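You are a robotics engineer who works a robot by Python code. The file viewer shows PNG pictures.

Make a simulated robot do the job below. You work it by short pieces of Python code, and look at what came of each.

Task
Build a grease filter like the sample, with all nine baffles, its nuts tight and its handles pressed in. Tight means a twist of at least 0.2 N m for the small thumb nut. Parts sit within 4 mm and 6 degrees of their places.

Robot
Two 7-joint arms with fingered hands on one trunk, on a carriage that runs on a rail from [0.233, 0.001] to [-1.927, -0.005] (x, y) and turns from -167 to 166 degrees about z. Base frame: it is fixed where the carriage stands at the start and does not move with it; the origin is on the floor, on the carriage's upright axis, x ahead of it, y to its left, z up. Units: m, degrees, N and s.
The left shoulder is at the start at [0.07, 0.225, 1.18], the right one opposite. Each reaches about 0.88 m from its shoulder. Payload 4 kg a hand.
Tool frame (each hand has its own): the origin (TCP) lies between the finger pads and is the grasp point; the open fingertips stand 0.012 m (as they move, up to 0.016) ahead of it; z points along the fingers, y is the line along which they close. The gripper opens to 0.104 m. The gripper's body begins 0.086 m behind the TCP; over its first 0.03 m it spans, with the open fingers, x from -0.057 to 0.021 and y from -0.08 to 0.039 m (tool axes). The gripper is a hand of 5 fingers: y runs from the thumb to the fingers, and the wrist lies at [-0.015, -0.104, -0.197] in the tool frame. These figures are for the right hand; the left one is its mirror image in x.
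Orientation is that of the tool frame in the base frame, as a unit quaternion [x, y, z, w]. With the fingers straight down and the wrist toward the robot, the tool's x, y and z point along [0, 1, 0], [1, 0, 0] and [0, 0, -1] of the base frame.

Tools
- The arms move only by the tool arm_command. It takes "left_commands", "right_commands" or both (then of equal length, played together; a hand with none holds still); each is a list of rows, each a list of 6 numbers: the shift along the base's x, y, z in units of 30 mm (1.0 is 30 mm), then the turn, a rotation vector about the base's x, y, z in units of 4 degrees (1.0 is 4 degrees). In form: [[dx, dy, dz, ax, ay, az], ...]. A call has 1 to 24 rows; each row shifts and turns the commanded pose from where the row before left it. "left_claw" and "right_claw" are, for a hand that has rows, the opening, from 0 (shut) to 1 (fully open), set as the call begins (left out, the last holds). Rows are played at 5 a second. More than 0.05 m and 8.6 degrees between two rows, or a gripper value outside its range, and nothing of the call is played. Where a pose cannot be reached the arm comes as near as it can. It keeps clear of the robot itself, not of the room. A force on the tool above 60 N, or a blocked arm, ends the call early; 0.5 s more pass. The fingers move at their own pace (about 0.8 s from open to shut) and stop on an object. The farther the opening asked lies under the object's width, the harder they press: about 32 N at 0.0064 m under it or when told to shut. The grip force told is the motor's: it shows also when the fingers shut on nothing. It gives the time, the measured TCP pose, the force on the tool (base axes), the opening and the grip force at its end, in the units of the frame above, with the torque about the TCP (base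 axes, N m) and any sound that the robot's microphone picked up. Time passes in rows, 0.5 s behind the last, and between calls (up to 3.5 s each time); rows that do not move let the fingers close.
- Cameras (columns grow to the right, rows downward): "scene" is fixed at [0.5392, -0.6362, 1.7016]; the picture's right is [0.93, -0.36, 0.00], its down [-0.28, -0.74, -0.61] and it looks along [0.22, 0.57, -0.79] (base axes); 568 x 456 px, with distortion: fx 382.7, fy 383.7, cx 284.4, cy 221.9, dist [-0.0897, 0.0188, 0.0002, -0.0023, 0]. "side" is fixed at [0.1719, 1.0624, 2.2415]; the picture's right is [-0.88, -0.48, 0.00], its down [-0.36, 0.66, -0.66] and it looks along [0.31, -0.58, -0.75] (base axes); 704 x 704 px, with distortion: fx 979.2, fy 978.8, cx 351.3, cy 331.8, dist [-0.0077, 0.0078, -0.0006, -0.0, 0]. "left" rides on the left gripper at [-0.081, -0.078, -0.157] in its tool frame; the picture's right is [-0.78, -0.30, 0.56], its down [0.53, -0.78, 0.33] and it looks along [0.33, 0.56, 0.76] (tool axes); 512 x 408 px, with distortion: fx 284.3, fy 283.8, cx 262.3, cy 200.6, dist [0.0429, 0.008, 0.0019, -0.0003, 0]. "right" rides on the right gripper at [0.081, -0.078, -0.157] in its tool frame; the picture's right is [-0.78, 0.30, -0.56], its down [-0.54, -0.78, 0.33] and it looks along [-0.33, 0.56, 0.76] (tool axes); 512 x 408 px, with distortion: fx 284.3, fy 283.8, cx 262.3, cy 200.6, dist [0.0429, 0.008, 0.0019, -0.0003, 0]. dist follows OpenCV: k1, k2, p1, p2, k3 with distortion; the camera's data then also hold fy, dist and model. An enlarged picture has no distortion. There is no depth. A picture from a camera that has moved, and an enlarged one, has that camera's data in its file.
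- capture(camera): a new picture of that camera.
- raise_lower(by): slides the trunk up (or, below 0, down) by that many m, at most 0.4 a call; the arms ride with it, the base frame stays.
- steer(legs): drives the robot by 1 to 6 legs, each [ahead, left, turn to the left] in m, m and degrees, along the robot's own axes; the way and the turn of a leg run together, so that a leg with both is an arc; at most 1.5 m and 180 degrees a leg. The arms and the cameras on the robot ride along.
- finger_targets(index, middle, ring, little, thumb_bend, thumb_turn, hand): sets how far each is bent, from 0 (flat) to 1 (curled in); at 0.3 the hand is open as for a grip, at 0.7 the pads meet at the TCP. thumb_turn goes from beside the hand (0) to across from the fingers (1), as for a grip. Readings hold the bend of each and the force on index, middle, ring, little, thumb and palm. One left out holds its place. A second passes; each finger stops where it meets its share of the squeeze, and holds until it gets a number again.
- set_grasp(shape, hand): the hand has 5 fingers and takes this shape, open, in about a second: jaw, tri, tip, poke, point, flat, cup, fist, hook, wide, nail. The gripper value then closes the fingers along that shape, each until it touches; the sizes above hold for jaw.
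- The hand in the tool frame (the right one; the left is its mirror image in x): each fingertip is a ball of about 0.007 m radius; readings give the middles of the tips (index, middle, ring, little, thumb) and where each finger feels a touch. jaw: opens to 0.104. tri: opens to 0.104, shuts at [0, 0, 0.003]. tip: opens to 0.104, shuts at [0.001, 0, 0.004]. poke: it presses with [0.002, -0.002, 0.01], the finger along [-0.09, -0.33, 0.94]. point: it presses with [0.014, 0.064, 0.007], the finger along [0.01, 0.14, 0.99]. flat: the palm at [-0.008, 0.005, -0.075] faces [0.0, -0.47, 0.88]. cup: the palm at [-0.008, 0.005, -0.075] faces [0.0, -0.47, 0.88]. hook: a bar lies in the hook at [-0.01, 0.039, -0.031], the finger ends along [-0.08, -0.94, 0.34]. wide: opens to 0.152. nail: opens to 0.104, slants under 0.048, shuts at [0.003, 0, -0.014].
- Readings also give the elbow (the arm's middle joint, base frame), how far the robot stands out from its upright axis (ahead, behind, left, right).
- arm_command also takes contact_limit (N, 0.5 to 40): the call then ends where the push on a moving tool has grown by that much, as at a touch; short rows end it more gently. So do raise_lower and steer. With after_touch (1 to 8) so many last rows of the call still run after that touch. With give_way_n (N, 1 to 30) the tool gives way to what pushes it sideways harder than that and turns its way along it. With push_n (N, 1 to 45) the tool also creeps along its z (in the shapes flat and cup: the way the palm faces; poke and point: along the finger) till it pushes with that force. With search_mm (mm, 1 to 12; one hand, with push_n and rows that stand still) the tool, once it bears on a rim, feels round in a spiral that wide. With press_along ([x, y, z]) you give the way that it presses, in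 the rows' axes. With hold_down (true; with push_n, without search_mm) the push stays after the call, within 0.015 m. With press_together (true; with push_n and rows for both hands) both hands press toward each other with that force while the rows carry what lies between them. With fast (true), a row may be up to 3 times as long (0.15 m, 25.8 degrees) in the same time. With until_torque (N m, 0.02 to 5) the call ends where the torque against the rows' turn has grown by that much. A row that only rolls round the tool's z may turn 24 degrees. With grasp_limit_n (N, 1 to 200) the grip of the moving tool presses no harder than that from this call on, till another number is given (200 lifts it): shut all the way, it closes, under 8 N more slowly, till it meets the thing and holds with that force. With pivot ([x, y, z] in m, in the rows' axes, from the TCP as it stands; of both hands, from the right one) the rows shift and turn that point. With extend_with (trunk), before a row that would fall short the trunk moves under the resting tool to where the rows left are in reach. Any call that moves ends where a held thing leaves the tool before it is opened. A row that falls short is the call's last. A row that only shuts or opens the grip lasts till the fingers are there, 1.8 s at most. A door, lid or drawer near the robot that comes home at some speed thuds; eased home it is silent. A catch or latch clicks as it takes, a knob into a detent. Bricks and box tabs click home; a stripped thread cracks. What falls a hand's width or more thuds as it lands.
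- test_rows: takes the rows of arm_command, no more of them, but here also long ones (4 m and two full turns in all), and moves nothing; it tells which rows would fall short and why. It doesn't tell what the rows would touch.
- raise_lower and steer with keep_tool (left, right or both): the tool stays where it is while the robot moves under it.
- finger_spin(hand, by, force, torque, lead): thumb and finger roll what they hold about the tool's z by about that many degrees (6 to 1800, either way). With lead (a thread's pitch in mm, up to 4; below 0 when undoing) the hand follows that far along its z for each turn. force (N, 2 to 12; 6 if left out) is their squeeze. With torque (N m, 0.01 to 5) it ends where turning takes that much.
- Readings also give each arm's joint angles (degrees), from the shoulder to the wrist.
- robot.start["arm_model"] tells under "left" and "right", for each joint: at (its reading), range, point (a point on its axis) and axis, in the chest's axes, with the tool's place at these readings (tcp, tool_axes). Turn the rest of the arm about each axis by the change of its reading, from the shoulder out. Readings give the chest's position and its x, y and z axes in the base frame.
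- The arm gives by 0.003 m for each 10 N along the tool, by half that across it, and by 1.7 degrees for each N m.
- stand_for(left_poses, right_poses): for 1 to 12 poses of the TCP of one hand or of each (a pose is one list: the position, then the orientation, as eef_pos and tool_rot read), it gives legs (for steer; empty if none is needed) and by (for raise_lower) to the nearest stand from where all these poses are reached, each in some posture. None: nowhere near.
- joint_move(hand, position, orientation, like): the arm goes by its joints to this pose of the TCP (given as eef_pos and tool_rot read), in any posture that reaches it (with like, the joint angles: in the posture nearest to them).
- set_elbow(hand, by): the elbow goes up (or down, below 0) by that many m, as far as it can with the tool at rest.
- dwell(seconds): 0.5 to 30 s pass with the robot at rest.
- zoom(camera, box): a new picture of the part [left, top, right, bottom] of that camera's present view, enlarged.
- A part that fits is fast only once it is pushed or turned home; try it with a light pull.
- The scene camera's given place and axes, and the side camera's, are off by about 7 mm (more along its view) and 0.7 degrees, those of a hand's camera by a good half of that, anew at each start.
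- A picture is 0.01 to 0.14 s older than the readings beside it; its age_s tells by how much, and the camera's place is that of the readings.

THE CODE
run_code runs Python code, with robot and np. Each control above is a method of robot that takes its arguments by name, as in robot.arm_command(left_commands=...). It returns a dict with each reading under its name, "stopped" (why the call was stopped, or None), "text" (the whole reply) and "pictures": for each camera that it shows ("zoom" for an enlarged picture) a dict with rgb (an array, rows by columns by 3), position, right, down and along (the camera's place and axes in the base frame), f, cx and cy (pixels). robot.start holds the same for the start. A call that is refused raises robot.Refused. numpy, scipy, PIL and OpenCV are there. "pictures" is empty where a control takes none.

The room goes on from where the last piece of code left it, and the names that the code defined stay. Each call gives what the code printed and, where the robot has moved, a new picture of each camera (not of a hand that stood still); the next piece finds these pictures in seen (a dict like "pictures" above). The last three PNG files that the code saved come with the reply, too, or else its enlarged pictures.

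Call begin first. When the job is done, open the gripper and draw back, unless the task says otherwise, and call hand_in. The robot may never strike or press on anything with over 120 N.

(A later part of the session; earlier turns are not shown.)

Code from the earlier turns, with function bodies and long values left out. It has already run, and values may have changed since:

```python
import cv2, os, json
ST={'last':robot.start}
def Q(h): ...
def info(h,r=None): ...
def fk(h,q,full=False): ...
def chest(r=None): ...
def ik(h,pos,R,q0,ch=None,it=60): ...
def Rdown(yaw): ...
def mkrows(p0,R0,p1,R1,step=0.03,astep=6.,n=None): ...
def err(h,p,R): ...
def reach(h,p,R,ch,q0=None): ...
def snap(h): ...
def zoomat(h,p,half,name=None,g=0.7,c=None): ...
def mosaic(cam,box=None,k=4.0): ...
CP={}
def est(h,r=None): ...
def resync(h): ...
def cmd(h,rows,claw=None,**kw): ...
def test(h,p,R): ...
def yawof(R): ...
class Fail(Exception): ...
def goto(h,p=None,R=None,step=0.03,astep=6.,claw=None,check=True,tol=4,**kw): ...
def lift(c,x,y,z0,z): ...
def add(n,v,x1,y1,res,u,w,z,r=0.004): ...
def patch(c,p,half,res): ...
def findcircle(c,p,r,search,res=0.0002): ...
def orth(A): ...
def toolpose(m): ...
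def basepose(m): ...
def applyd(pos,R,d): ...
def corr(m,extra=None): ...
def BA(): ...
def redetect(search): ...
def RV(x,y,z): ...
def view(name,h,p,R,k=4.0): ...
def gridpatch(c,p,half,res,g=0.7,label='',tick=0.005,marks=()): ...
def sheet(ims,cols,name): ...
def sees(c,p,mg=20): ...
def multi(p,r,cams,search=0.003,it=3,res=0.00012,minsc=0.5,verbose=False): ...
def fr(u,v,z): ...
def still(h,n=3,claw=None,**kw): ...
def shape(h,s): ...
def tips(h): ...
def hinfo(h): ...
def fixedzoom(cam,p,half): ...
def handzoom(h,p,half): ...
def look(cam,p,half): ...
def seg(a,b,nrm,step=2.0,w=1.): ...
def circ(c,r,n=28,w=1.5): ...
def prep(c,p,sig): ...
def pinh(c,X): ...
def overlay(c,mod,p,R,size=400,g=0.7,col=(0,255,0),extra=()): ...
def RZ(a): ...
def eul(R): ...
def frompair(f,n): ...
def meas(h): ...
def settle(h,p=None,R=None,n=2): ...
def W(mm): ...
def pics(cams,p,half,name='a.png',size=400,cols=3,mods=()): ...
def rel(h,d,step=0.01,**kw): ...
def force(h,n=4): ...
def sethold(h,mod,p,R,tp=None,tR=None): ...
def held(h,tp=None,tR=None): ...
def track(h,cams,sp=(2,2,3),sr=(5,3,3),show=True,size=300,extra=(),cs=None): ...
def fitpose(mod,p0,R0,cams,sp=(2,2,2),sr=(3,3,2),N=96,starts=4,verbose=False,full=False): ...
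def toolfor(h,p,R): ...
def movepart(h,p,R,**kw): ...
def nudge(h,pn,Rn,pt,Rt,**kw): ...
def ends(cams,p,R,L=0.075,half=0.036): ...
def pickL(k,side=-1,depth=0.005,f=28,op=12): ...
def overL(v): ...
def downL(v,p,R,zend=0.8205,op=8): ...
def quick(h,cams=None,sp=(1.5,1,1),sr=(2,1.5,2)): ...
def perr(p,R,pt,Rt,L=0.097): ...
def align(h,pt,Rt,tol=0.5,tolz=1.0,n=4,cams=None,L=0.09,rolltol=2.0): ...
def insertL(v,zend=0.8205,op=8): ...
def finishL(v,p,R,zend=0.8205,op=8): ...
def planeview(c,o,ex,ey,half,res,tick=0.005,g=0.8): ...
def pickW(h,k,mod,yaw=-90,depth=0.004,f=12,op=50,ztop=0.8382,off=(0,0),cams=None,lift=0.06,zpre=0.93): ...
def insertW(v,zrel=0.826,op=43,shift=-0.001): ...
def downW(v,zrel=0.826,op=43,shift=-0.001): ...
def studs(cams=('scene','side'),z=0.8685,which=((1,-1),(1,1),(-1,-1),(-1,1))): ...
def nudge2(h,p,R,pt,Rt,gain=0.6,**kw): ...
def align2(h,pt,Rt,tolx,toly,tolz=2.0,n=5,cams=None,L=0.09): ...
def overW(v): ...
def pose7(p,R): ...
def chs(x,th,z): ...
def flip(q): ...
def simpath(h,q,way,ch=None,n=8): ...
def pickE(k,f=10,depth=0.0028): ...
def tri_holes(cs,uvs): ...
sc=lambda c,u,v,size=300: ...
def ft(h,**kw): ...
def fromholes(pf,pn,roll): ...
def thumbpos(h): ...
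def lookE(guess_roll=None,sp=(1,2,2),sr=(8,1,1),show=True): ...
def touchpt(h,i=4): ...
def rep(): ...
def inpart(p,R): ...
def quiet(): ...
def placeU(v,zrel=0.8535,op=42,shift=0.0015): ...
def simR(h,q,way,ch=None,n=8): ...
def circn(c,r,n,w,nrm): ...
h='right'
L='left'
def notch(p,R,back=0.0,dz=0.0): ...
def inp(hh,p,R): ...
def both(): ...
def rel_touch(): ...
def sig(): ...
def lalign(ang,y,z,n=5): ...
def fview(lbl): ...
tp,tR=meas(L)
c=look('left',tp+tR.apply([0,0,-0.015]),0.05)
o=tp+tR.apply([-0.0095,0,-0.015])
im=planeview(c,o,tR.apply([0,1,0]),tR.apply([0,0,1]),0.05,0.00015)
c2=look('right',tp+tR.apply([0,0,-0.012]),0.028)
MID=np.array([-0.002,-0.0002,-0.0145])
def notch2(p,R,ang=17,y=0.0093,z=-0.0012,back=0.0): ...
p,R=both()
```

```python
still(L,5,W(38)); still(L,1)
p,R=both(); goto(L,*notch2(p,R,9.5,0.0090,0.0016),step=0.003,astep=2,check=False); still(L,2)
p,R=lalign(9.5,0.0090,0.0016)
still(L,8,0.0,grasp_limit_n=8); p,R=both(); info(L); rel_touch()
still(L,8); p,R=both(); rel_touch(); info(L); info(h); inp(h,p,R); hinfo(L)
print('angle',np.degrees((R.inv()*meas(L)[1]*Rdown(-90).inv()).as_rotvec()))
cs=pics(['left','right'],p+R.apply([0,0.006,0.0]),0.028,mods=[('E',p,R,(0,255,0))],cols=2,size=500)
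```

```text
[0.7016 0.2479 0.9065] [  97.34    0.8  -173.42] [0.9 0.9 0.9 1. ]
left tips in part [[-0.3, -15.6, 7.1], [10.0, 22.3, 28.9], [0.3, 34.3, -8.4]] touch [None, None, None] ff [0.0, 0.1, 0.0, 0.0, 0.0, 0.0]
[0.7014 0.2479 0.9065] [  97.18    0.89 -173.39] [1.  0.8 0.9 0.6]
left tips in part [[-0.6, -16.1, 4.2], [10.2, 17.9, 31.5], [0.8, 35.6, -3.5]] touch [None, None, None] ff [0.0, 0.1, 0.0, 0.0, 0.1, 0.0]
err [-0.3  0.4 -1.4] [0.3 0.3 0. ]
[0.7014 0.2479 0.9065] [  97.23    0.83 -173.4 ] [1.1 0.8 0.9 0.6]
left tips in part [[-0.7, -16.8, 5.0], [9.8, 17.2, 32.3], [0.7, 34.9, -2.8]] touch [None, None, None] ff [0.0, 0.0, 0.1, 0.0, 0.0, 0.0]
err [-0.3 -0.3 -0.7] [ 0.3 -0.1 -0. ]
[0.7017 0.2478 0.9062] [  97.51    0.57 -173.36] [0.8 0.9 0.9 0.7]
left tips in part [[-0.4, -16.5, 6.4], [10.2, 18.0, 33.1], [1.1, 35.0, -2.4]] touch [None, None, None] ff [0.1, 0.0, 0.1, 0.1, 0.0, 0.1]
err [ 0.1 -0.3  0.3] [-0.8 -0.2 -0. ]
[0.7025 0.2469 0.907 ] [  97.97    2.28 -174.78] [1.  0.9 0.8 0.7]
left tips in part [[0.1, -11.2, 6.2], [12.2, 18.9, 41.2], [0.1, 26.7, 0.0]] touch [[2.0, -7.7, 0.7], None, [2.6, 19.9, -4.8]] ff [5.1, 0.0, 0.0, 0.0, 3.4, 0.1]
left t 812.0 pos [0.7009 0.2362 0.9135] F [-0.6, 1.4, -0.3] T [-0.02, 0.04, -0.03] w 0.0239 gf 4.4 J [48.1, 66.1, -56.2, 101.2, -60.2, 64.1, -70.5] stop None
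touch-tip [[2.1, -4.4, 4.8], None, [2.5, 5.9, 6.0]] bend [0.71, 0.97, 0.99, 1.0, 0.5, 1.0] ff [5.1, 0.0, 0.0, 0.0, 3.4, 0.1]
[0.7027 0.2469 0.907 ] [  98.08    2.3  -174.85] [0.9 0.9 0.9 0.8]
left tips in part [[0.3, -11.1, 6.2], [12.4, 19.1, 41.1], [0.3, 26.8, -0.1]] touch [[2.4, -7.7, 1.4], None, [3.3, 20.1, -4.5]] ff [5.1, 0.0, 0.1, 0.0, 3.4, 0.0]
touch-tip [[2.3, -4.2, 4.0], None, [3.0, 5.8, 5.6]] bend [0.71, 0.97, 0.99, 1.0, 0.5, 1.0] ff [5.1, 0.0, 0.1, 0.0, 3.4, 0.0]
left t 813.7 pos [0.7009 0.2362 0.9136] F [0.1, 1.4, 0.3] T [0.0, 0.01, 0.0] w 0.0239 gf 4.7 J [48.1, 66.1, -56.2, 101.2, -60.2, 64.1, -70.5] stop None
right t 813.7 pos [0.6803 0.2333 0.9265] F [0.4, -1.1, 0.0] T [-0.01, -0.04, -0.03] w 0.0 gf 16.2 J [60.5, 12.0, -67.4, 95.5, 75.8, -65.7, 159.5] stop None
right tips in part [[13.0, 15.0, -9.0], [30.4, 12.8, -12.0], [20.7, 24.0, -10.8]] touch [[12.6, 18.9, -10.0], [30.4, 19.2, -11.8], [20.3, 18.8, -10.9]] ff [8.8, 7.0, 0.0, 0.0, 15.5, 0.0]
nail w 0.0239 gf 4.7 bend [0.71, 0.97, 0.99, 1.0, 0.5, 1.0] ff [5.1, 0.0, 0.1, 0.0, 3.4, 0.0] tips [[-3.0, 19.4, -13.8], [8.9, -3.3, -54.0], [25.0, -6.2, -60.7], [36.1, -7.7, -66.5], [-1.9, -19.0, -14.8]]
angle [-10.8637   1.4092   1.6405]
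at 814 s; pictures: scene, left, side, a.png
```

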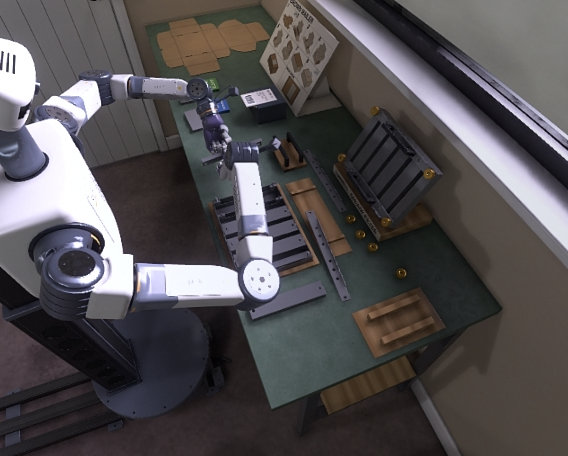

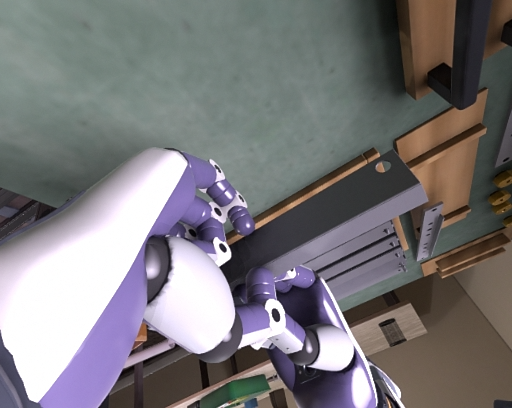

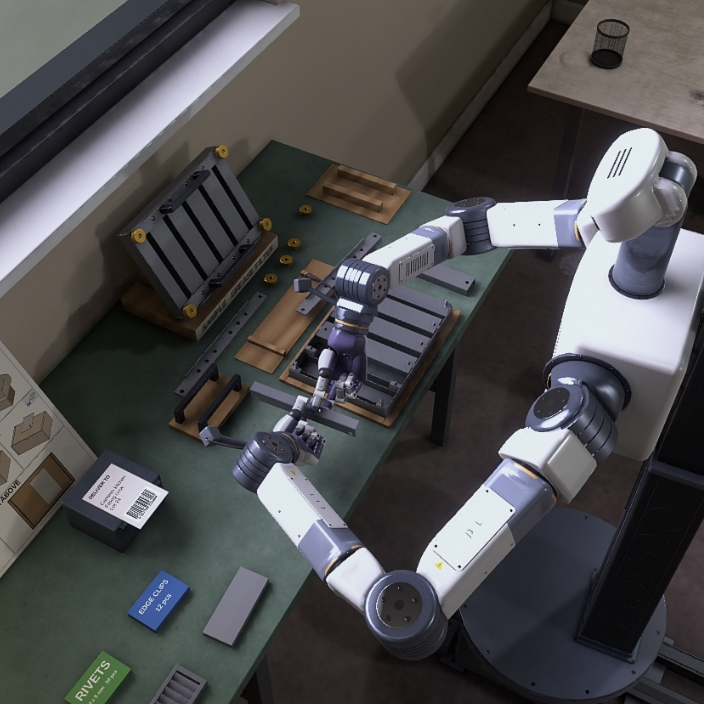

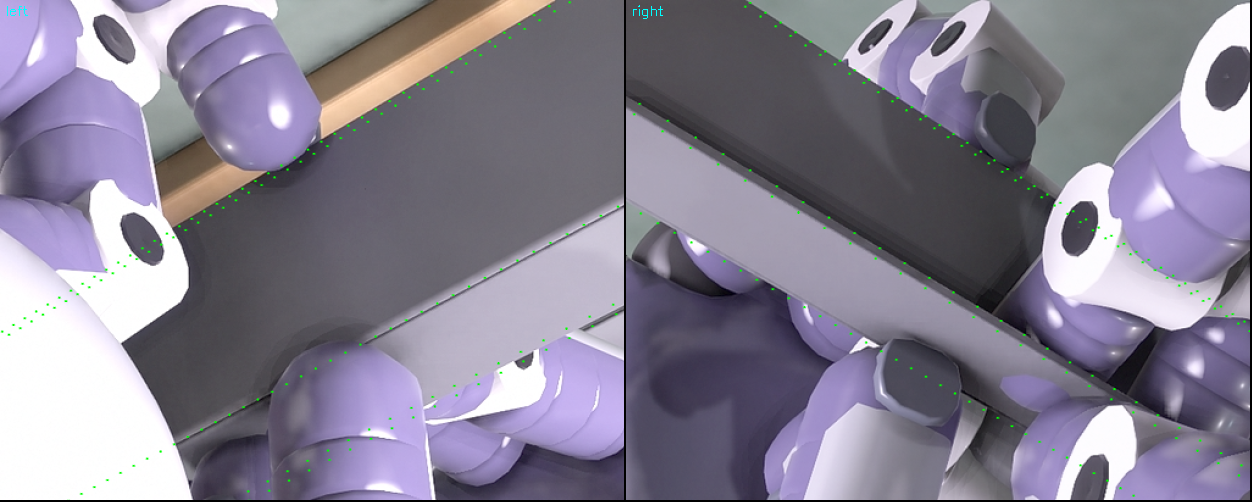

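```python
piv=p+R.apply([0,0.0194,-0.009]); R0=R; pL0,RL0=CP[L][0].copy(),CP[L][1]
for a in (-4,-8,-12):
    dR=R0*RV(a,0,0)*R0.inv(); goto(L,piv+dR.apply(pL0-piv),dR*RL0,step=0.002,astep=1.5,check=False); still(L,2)
    p,R=both(); rel_touch(); print('  angle',np.degrees((R.inv()*meas(L)[1]*Rdown(-90).inv()).as_rotvec()).round(1))
cs=pics(['left','right'],p+R.apply([0,0.006,0.0]),0.028,mods=[('E',p,R,(0,255,0))],cols=2,size=500)
```

```text
[0.7021 0.2484 0.9073] [  94.93    1.88 -174.41] [0.8 0.9 0.9 0.8]
left tips in part [[0.3, -9.7, 4.9], [12.3, 20.3, 41.4], [0.7, 27.7, 0.0]] touch [[2.1, -7.4, 0.3], None, [3.4, 20.4, -5.6]] ff [7.0, 0.0, 0.0, 0.0, 3.4, 0.0]
touch-tip [[1.9, -3.1, 4.0], None, [2.7, 6.1, 6.9]] bend [0.71, 0.97, 0.99, 1.0, 0.5, 1.0] ff [7.0, 0.0, 0.0, 0.0, 3.4, 0.0]
  angle [-11.5   0.8   1.2]
[0.7018 0.2495 0.9078] [  91.19    1.04 -174.95] [1.  0.9 0.9 0.4]
left tips in part [[1.0, -10.3, 5.5], [13.1, 20.7, 41.7], [0.7, 27.8, -0.6]] touch [[3.0, -6.2, -0.0], None, [2.6, 21.1, -6.3]] ff [7.4, 0.0, 0.1, 0.0, 3.9, 0.0]
touch-tip [[2.2, -5.2, 4.5], None, [2.0, 5.4, 6.9]] bend [0.71, 0.98, 0.99, 1.0, 0.5, 1.0] ff [7.4, 0.0, 0.1, 0.0, 3.9, 0.0]
  angle [-11.7   1.4   0.4]
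[0.7021 0.2507 0.9087] [  87.91    1.98 -174.83] [1.2 0.6 0.9 0.9]
left tips in part [[1.2, -12.6, 5.2], [13.1, 20.0, 41.3], [0.5, 26.6, -1.1]] touch [[3.0, -8.1, -0.5], None, [3.8, 19.7, -7.0]] ff [7.6, 0.1, 0.1, 0.0, 3.5, 0.0]
touch-tip [[2.0, -5.6, 4.6], None, [3.3, 5.5, 7.2]] bend [0.71, 0.98, 1.0, 1.0, 0.5, 1.0] ff [7.6, 0.1, 0.1, 0.0, 3.5, 0.0]
  angle [-12.3   1.5   1. ]
at 818 s; pictures: scene, left, side, a.png
```

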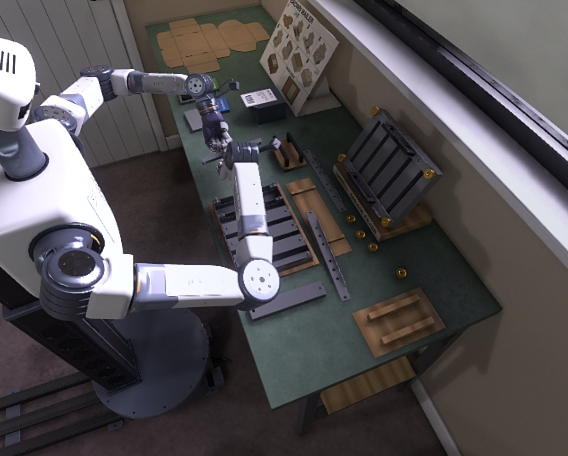

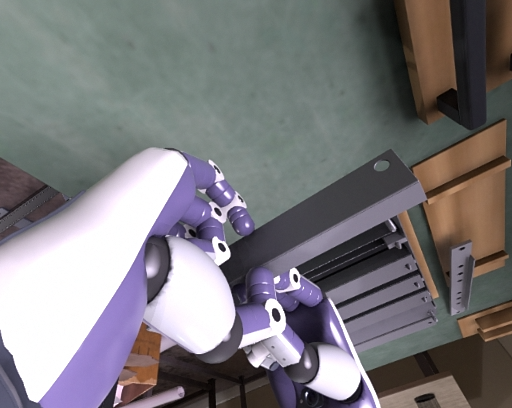

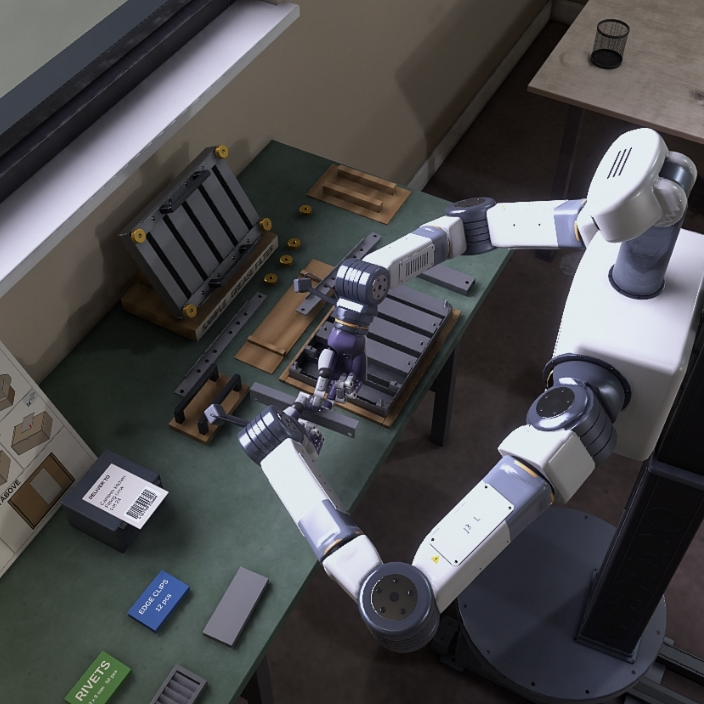

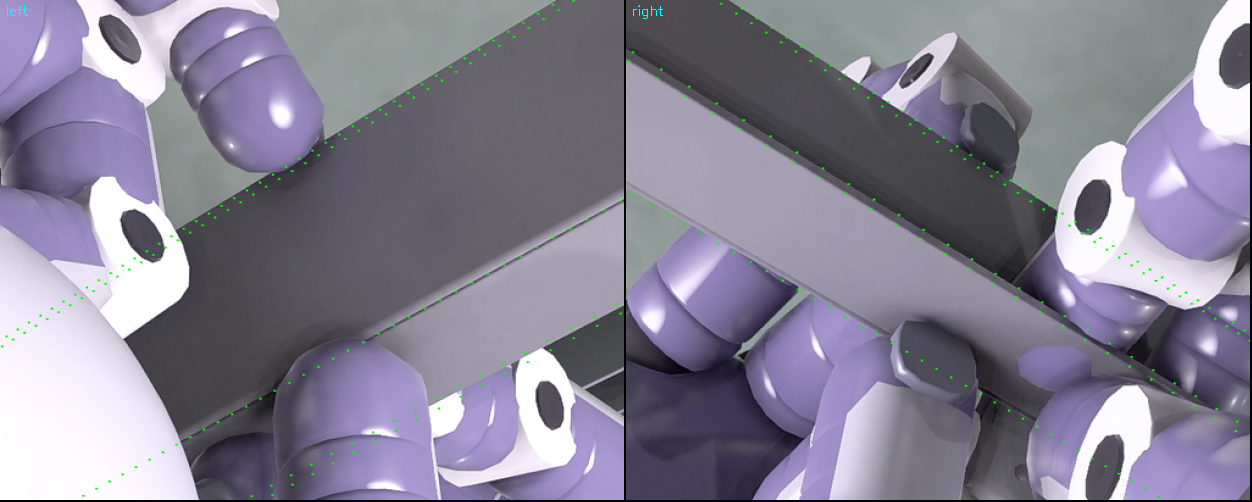

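```python
def sig():
    p,R=both(); rel_touch(); tp,tR=meas(L); a=np.degrees((R.inv()*tR*Rdown(-90).inv()).as_rotvec()); r=ST['last']; print('  angle',a.round(1),'rff',r['right_finger forces'],'rw',r['right_gripper_width'],'F',r['left_wrist_force'],r['right_wrist_force'])
    return p,R
a=-4; dR=R0*RV(a,0,0)*R0.inv(); goto(L,piv+dR.apply(pL0-piv),dR*RL0,step=0.002,astep=1.5,check=False); still(L,2); p,R=sig()
Rp=R
for i in range(2):
    rel(h,Rp.apply([0,0,-0.0012]),0.0012,check=False); still(h,4); p,R=sig()
quiet()
```

```text
[0.7021 0.2487 0.9076] [  92.69    1.86 -175.06] [1.1 0.8 0.9 0.6]
left tips in part [[1.2, -9.8, 5.9], [13.4, 19.1, 42.5], [-0.7, 27.9, 0.8]] touch [[4.0, -7.6, 0.2], None, [2.9, 21.2, -4.0]] ff [7.3, 0.0, 0.0, 0.1, 3.5, 0.1]
touch-tip [[3.1, -3.1, 5.2], None, [3.7, 5.9, 5.7]] bend [0.71, 0.98, 1.0, 1.0, 0.5, 1.0] ff [7.3, 0.0, 0.0, 0.1, 3.5, 0.1]
  angle [-9.7  1.7  1.1] rff [9.1, 7.0, 0.0, 0.1, 15.6, 0.0] rw 0.0 F [0.4, 0.6, 0.2] [0.4, -0.2, -0.1]
[0.702  0.2485 0.9082] [  91.87    2.23 -174.73] [1.1 0.6 0.8 1. ]
left tips in part [[1.4, -10.4, 5.7], [13.2, 18.0, 42.8], [-0.8, 27.4, 1.1]] touch [[3.6, -7.8, 0.4], None, [2.9, 20.5, -4.0]] ff [7.5, 0.0, 0.1, 0.0, 3.1, 0.0]
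touch-tip [[2.4, -3.3, 4.8], None, [3.6, 6.2, 6.0]] bend [0.71, 0.98, 1.0, 1.0, 0.5, 1.0] ff [7.5, 0.0, 0.1, 0.0, 3.1, 0.0]
  angle [-8.8  1.3  1.5] rff [8.8, 7.1, 0.0, 0.0, 15.7, 0.0] rw 0.0 F [-1.1, -0.5, 0.7] [0.9, 0.5, -0.3]
[0.7015 0.2485 0.9084] [  91.43    2.16 -174.61] [0.7 0.8 0.9 0.7]
left tips in part [[1.0, -10.7, 5.4], [12.7, 17.4, 42.8], [-1.0, 27.2, 1.1]] touch [[3.4, -7.7, 0.6], None, [2.1, 20.1, -4.0]] ff [7.7, 0.0, 0.0, 0.0, 2.9, 0.0]
touch-tip [[2.5, -3.6, 4.3], None, [3.1, 6.3, 6.1]] bend [0.71, 0.98, 1.0, 1.0, 0.5, 1.0] ff [7.7, 0.0, 0.0, 0.0, 2.9, 0.0]
  angle [-8.3  1.1  1.4] rff [8.6, 7.4, 0.0, 0.0, 15.6, 0.0] rw 0.0 F [-1.1, -1.6, 0.5] [1.3, 1.4, -0.5]
at 823 s; pictures: scene, left, side, a.png
```

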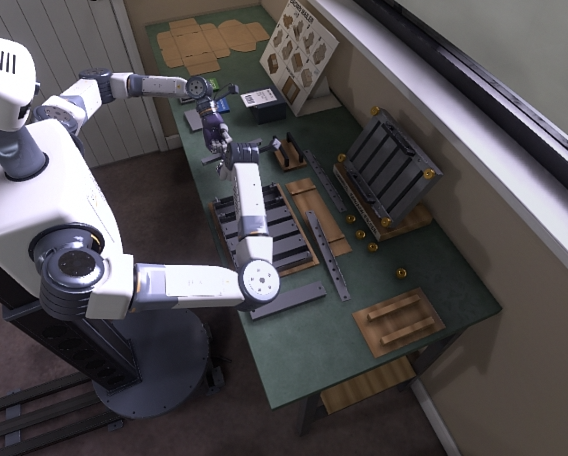

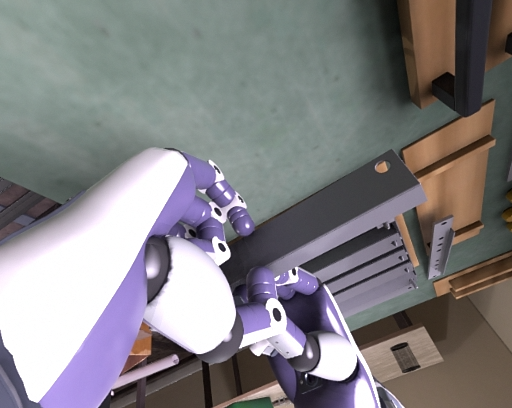

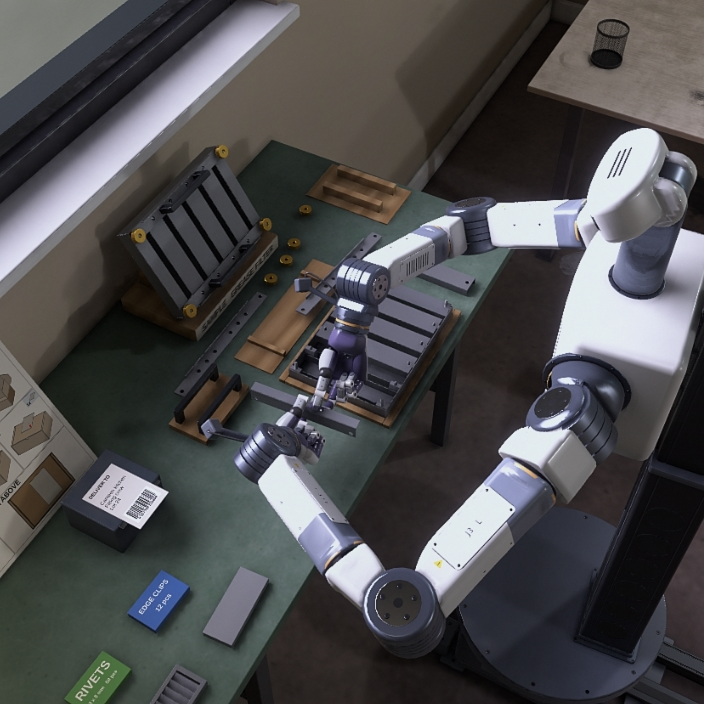

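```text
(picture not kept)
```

```python
rel(h,Rp.apply([0,0,0.0036]),0.0012,check=False); still(h,3); p,R=sig()
rel(h,Rp.apply([0,0,-0.001]),0.0012,check=False); still(h,2)
for f in (8,3):
    still(h,4,0.0,grasp_limit_n=f); p,R=sig()
cs=pics(['left','right'],p+R.apply([0,0.006,0.0]),0.028,mods=[('E',p,R,(0,255,0))],cols=2,size=450)
```

```text
[0.7023 0.2492 0.9073] [  92.4     2.62 -176.65] [1.1 0.8 0.9 0.5]
left tips in part [[1.3, -9.7, 5.7], [15.6, 19.0, 41.9], [0.2, 27.9, 0.6]] touch [[3.2, -6.2, 0.6], None, [3.2, 20.6, -3.4]] ff [5.9, 0.0, 0.1, 0.1, 2.6, 0.1]
touch-tip [[2.3, -4.2, 4.3], None, [3.0, 6.7, 5.0]] bend [0.72, 0.98, 1.0, 1.0, 0.5, 1.0] ff [5.9, 0.0, 0.1, 0.1, 2.6, 0.1]
  angle [-9.3  3.2  1.9] rff [9.0, 7.1, 0.0, 0.0, 15.8, 0.0] rw 0.0 F [-0.4, 0.7, -0.1] [-0.2, -1.2, -1.1]
[0.7024 0.2479 0.9063] [ 93.81   2.1  179.86] [1.  0.5 0.8 0.8]
left tips in part [[1.9, -6.6, 6.6], [18.3, 21.0, 44.9], [0.4, 26.8, 0.7]] touch [[4.1, -5.9, 1.3], None, [3.1, 19.8, -4.8]] ff [16.7, 0.0, 0.1, 0.1, 5.7, 0.0]
touch-tip [[2.8, -1.6, 4.8], None, [3.2, 5.9, 6.4]] bend [0.72, 1.0, 1.0, 1.0, 0.5, 1.0] ff [16.7, 0.0, 0.1, 0.1, 5.7, 0.0]
  angle [-10.8   6.6   1.5] rff [4.6, 3.7, 0.1, 0.0, 6.9, 0.0] rw 0.0 F [0.1, -0.8, 0.8] [0.1, 0.4, -1.4]
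[0.698  0.2452 0.9007] [ 103.29  -10.21 -178.97] [0.9 0.8 0.8 0.9]
left tips in part [[-3.4, 8.4, 7.6], [17.3, 31.3, 41.7], [1.6, 28.8, 0.9]] touch [[-6.9, 11.8, 1.2], None, [2.8, 20.8, -3.5]] ff [1.3, 0.1, 0.0, 0.0, 1.9, 0.0]
touch-tip [[-3.8, -4.7, 5.3], None, [3.0, 5.7, 6.6]] bend [0.75, 0.99, 1.0, 1.0, 0.5, 1.0] ff [1.3, 0.1, 0.0, 0.0, 1.9, 0.0]
  angle [-19.6   5.  -11.4] rff [6.6, 0.6, 0.1, 0.1, 2.8, 0.0] rw 0.0 F [0.0, 1.7, 0.3] [-0.8, -1.6, -1.4]
at 828 s; pictures: scene, left, side, a.png
```

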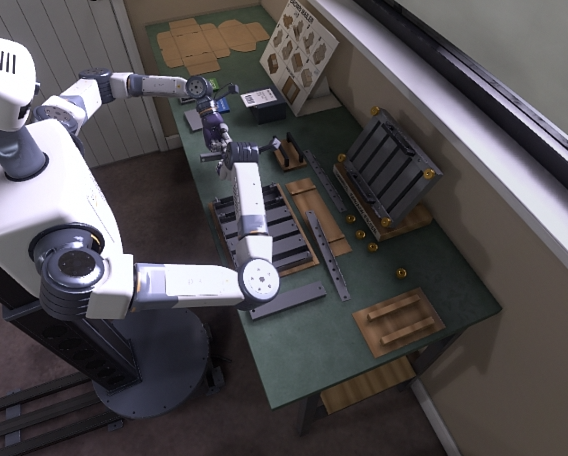

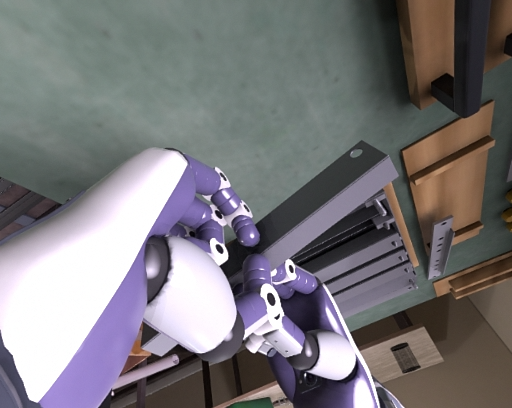

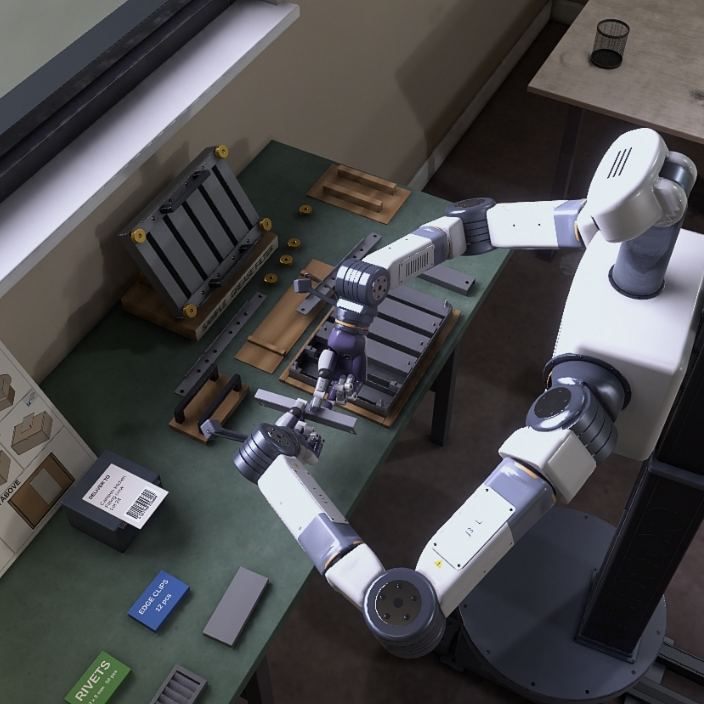

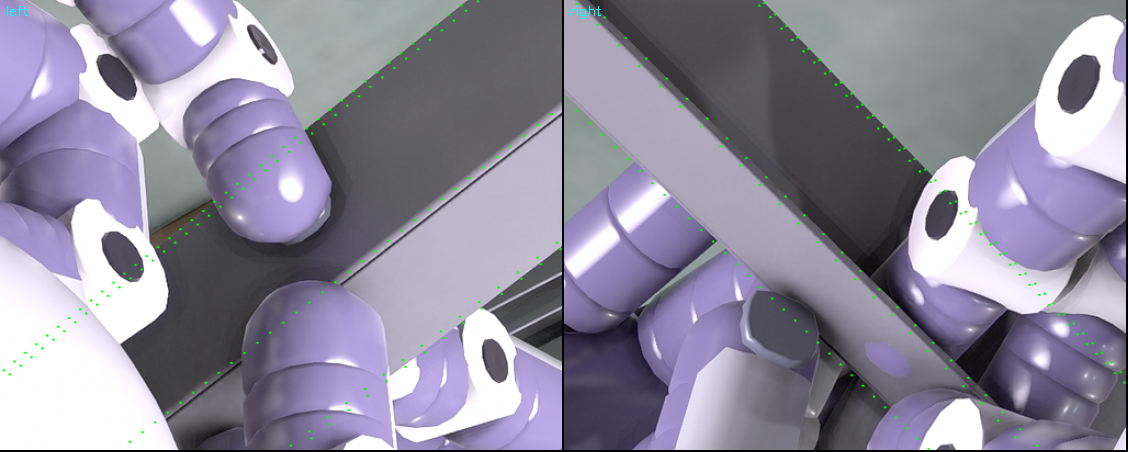

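```python
still(h,4,0.0,grasp_limit_n=16); hinfo(h)
still(L,6,W(40)); still(h,2)
p,R,q=quick(h,['right','side','left'],sp=(3,4,4),sr=(8,4,10)); p,R=both(); inp(h,p,R)
cs=pics(['left','right','side'],p+R.apply([0,0.006,0.0]),0.036,mods=[('E',p,R,(0,255,0))],cols=3,size=360)
```

```text
tri w 0.0 gf 15.8 bend [0.67, 0.71, 1.0, 1.0, 0.71, 1.0] ff [15.3, 4.8, 0.0, 0.1, 13.2, 0.1] tips [[10.4, 7.4, 5.3], [-9.0, 3.4, 2.0], [-25.5, -3.2, -64.3], [-37.2, -4.8, -69.6], [2.2, -4.8, 3.0]]
[0.7014 0.2474 0.9037] [ 96.14  -3.89 179.76] [1.1 0.7 0.8 0.7]
left tips in part [[1.0, -11.3, 9.2], [16.8, 24.0, 32.7], [3.5, 41.4, -2.4]] touch [None, None, None] ff [0.0, 0.0, 0.2, 0.1, 0.0, 0.1]
right tips in part [[12.3, 13.7, -9.3], [29.9, 13.7, -12.9], [20.6, 24.8, -12.2]] touch [[12.8, 17.8, -9.4], [30.1, 18.7, -13.4], [21.3, 19.9, -11.6]] ff [9.1, 6.0, 0.1, 0.0, 14.2, 0.0]
at 832 s; pictures: scene, left, side, a.png
```

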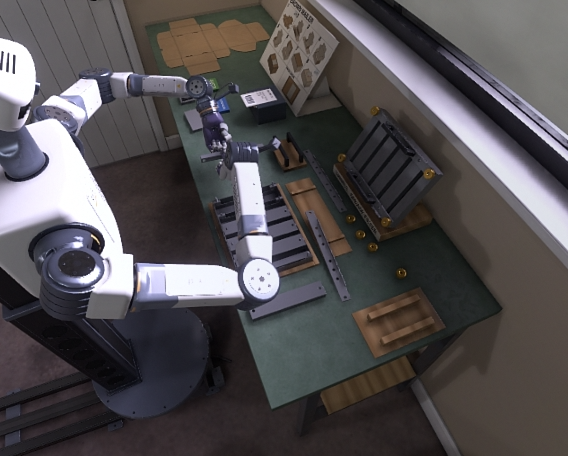

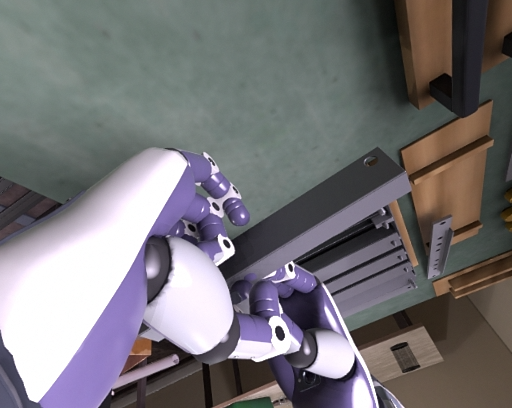

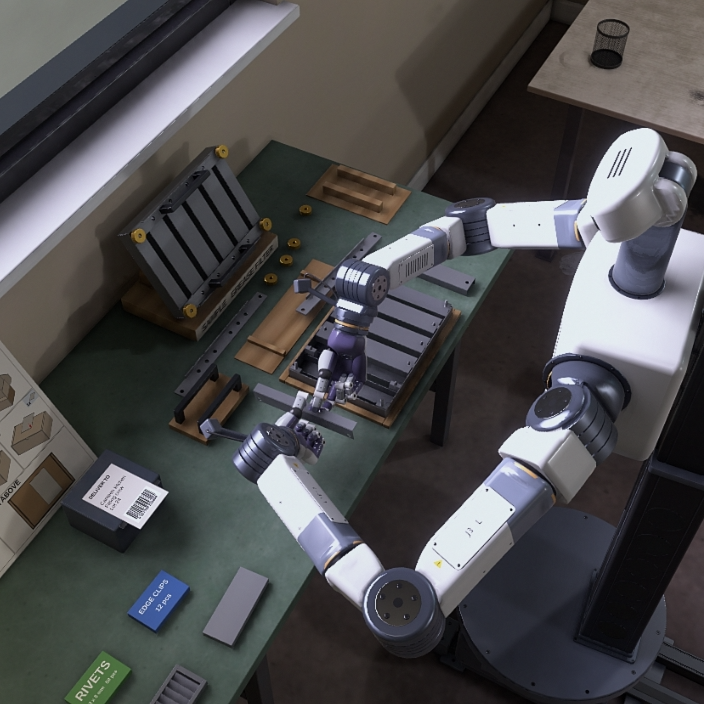

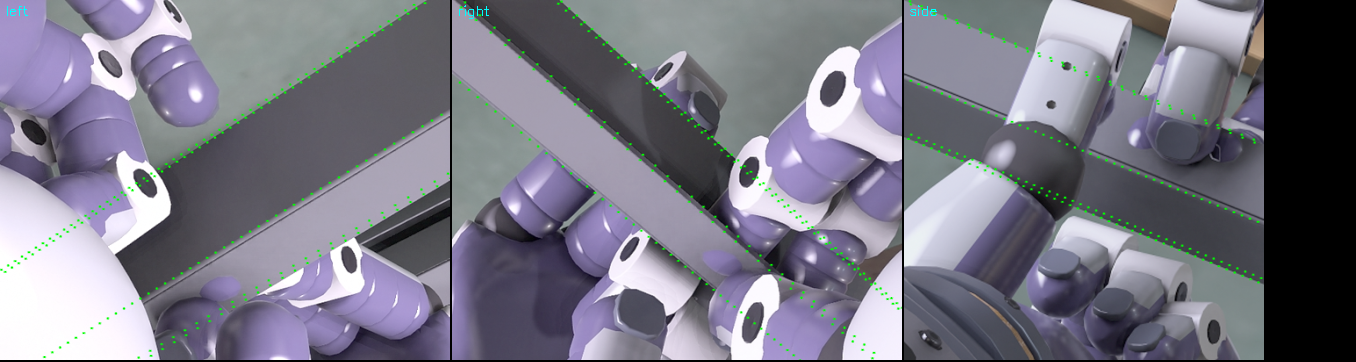

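```python
rel(L,CP[L][1].apply([0,0,-0.03]),0.01)
rel(h,[0.02,0,0],0.007); still(h,3)
p,R=both(); goto(L,*notch2(p,R,11,0.0090,0.0010,back=0.025),step=0.008,astep=2); still(L,3,W(38),grasp_limit_n=4)
p,R=both(); r=goto(L,*notch2(p,R,11,0.0090,0.0010,back=0.002),step=0.004,astep=2,contact_limit=2); still(L,2)
p,R=lalign(11,0.0090,0.0010)
still(L,10,0.0,grasp_limit_n=4); p,R=sig()
still(L,8); p,R=sig(); hinfo(L)
cs=pics(['left','right'],p+R.apply([0,0.006,0.0]),0.028,mods=[('E',p,R,(0,255,0))],cols=2,size=450)
```

```text
[0.723  0.2456 0.905 ] [ 94.29  -0.43 177.66] [1.  0.4 0.7 1. ]
left tips in part [[28.9, -8.2, 38.1], [43.7, 27.2, 62.2], [28.0, 44.9, 28.3]] touch [None, None, None] ff [0.1, 0.1, 0.0, 0.0, 0.0, 0.0]
[0.7229 0.2458 0.9044] [ 94.31  -0.46 178.02] [1.  0.7 0.8 0.6]
left tips in part [[0.1, -10.3, 30.2], [10.9, 25.5, 56.3], [0.8, 41.9, 20.2]] touch [None, None, None] ff [0.0, 0.0, 0.1, 0.1, 0.0, 0.0]
[0.7236 0.2461 0.9049] [ 94.51   0.4  178.85] [1.1 0.7 0.8 0.9]
left tips in part [[1.3, -16.8, 6.6], [11.2, 19.2, 32.8], [1.3, 35.4, -3.5]] touch [None, None, None] ff [0.0, 0.0, 0.0, 0.0, 0.1, 0.0]
err [ 0.9 -0.2  0.6] [-0.3 -0.9  0.9]
[0.723  0.2461 0.9051] [ 94.71  -0.35 178.94] [1.  0.4 0.7 0.9]
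left tips in part [[-0.1, -15.7, 5.6], [11.2, 19.9, 31.7], [1.3, 36.4, -4.4]] touch [None, None, None] ff [0.0, 0.2, 0.0, 0.1, 0.0, 0.0]
err [-0.1  0.8 -0.3] [-0.2 -0.1 -0.8]
[0.7234 0.2447 0.9055] [ 96.3    0.85 177.72] [1.  0.3 0.7 0.9]
left tips in part [[0.3, -9.8, 5.3], [11.7, 21.2, 40.3], [-0.2, 28.2, -2.3]] touch [[1.2, -7.3, 0.1], None, [2.4, 20.6, -6.8]] ff [3.8, 0.1, 0.1, 0.0, 2.7, 0.0]
touch-tip [[1.1, -3.6, 4.5], None, [2.7, 6.5, 6.0]] bend [0.71, 0.98, 1.0, 1.0, 0.5, 1.0] ff [3.8, 0.1, 0.1, 0.0, 2.7, 0.0]
  angle [-12.8   1.2   0.4] rff [9.0, 7.0, 0.1, 0.0, 15.0, 0.0] rw 0.0 F [-0.3, 0.8, 0.8] [0.6, -0.4, -1.3]
[0.7235 0.2448 0.9054] [ 96.44   0.88 178.18] [1.1 0.3 0.7 0.9]
left tips in part [[0.3, -9.7, 5.4], [11.4, 21.4, 40.4], [-0.2, 28.3, -2.3]] touch [[1.7, -6.8, 0.1], None, [3.0, 20.7, -7.4]] ff [4.4, 0.0, 0.0, 0.0, 2.8, 0.0]
touch-tip [[1.5, -4.0, 4.5], None, [3.2, 6.3, 6.6]] bend [0.71, 0.98, 1.0, 1.0, 0.5, 1.0] ff [4.4, 0.0, 0.0, 0.0, 2.8, 0.0]
  angle [-13.    0.7   0.5] rff [8.4, 7.7, 0.0, 0.1, 14.9, 0.0] rw 0.0 F [-0.9, -0.5, -0.4] [-0.4, -0.9, -0.6]
nail w 0.0249 gf 3.9 bend [0.71, 0.98, 1.0, 1.0, 0.5, 1.0] ff [4.4, 0.0, 0.0, 0.0, 2.8, 0.0] tips [[-2.2, 19.6, -13.7], [8.6, -2.8, -54.9], [25.2, -4.8, -61.8], [36.6, -6.1, -68.4], [-2.3, -19.2, -14.7]]
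at 845 s; pictures: scene, right, left, side, a.png
```

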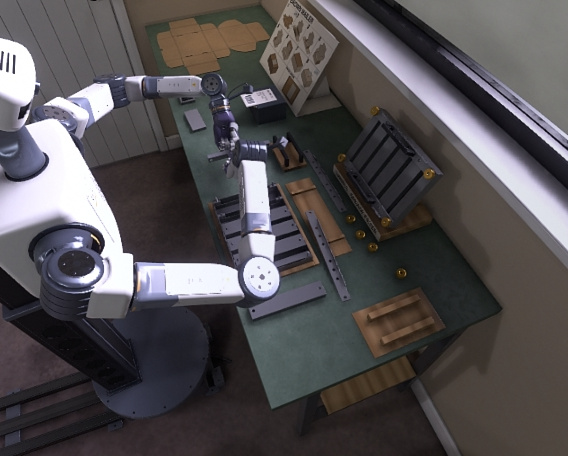

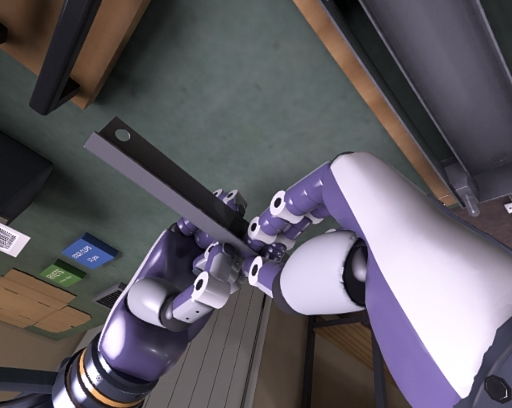

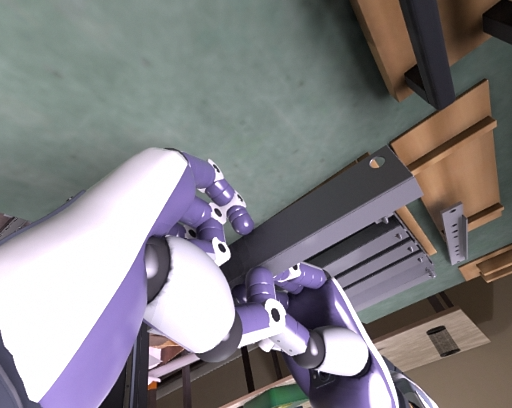

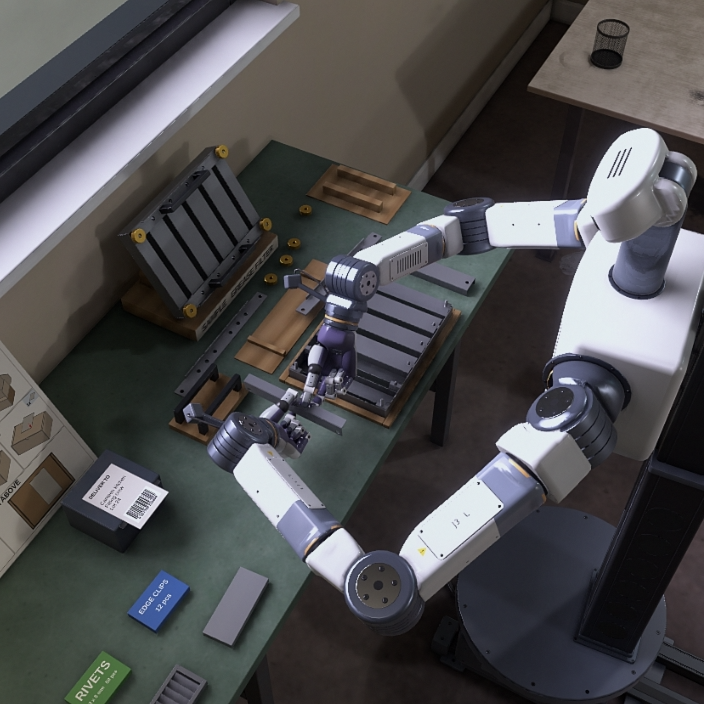

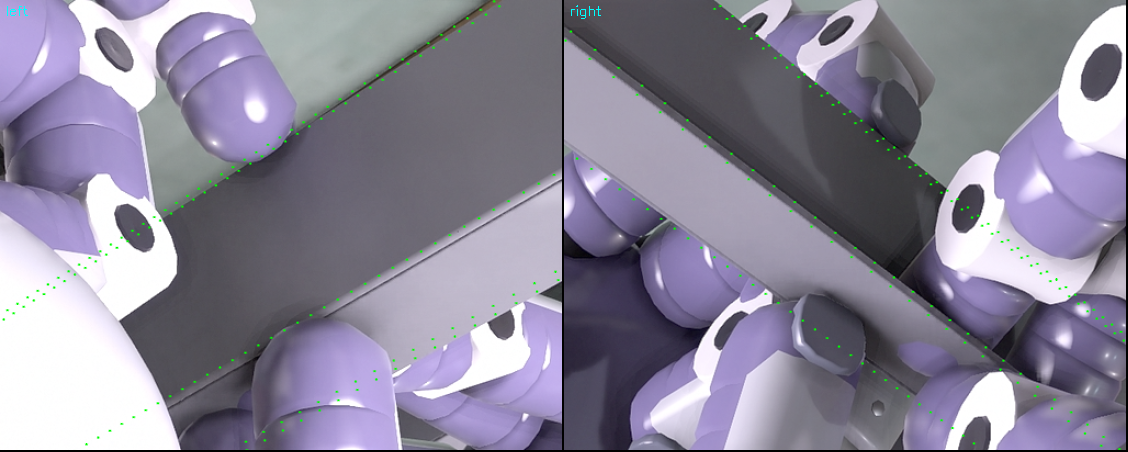

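```python
def ok(p,R):
    tp,tR=meas(L); T=R.inv().apply(tp+tR.apply(tips(L))-p)*1000
    if T[0,1]>-6.5 or ST['last']['left_finger forces'][0]>11 or ST['last']['left_finger forces'][4]<1.5:
        still(h,4,0.0,grasp_limit_n=16); quiet(); raise Fail('left grip doubtful')
for f in (10,6,3,1.5):
    still(h,3,0.0,grasp_limit_n=f); p,R=sig(); ok(p,R)
cs=pics(['left','right'],p+R.apply([0,0.006,0.0]),0.028,mods=[('E',p,R,(0,255,0))],cols=2,size=450)
```

```text
[0.7235 0.2449 0.9054] [ 96.64   1.06 178.35] [1.1 0.4 0.7 0.9]
left tips in part [[0.3, -9.6, 5.4], [11.2, 21.7, 40.3], [-0.3, 28.4, -2.5]] touch [[1.6, -6.8, 0.0], None, [3.3, 20.6, -7.0]] ff [4.9, 0.0, 0.1, 0.0, 3.1, 0.1]
touch-tip [[1.4, -3.9, 4.6], None, [3.6, 6.6, 6.2]] bend [0.71, 0.98, 1.0, 1.0, 0.5, 1.0] ff [4.9, 0.0, 0.1, 0.0, 3.1, 0.1]
  angle [-13.2   0.6   0.7] rff [6.9, 4.6, 0.0, 0.0, 9.6, 0.0] rw 0.0 F [-0.5, 1.0, -0.6] [-0.3, -2.0, -1.3]
[0.7235 0.2448 0.9053] [ 96.67   1.16 177.91] [1.1 0.4 0.8 0.9]
left tips in part [[0.3, -9.6, 5.3], [11.5, 21.7, 40.1], [-0.3, 28.4, -2.5]] touch [[1.5, -7.3, -0.4], None, [2.8, 20.7, -7.4]] ff [4.0, 0.1, 0.0, 0.0, 2.8, 0.0]
touch-tip [[1.3, -3.5, 5.1], None, [3.1, 6.4, 6.4]] bend [0.71, 0.98, 1.0, 1.0, 0.5, 1.0] ff [4.0, 0.1, 0.0, 0.0, 2.8, 0.0]
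  angle [-13.2   1.    0.8] rff [4.1, 2.7, 0.0, 0.0, 5.4, 0.1] rw 0.0 F [0.0, 0.5, 0.2] [0.2, -0.6, -0.5]
[0.7235 0.2447 0.9052] [ 97.09   1.03 176.26] [1.  0.3 0.7 0.9]
left tips in part [[0.4, -9.4, 5.5], [12.7, 22.2, 39.7], [-0.3, 28.6, -2.6]] touch [[2.1, -6.6, -0.9], None, [3.7, 20.7, -8.2]] ff [3.8, 0.0, 0.1, 0.1, 2.4, 0.0]
touch-tip [[2.0, -4.2, 5.5], None, [4.2, 6.4, 7.1]] bend [0.71, 0.98, 1.0, 1.0, 0.5, 1.0] ff [3.8, 0.0, 0.1, 0.1, 2.4, 0.0]
  angle [-13.6   2.8   0.6] rff [2.9, 1.3, 0.1, 0.0, 2.9, 0.0] rw 0.0 F [-0.7, -0.1, 0.7] [-0.4, -0.3, -1.1]
[0.7236 0.2443 0.905 ] [ 97.07   0.08 174.67] [1.  0.4 0.7 0.9]
left tips in part [[0.6, -9.2, 5.7], [14.4, 22.0, 39.6], [0.7, 28.8, -0.3]] touch [[2.0, -7.1, 0.2], None, [3.6, 20.4, -8.0]] ff [3.2, 0.1, 0.0, 0.1, 2.1, 0.0]
touch-tip [[1.8, -3.3, 4.7], None, [3.6, 6.4, 9.2]] bend [0.71, 0.98, 1.0, 1.0, 0.5, 1.0] ff [3.2, 0.1, 0.0, 0.1, 2.1, 0.0]
  angle [-13.6   4.3  -0.4] rff [2.5, 0.6, 0.0, 0.0, 1.5, 0.0] rw 0.0 F [-0.9, -0.2, 1.2] [0.1, -0.1, -0.9]
at 850 s; pictures: scene, side, a.png
```

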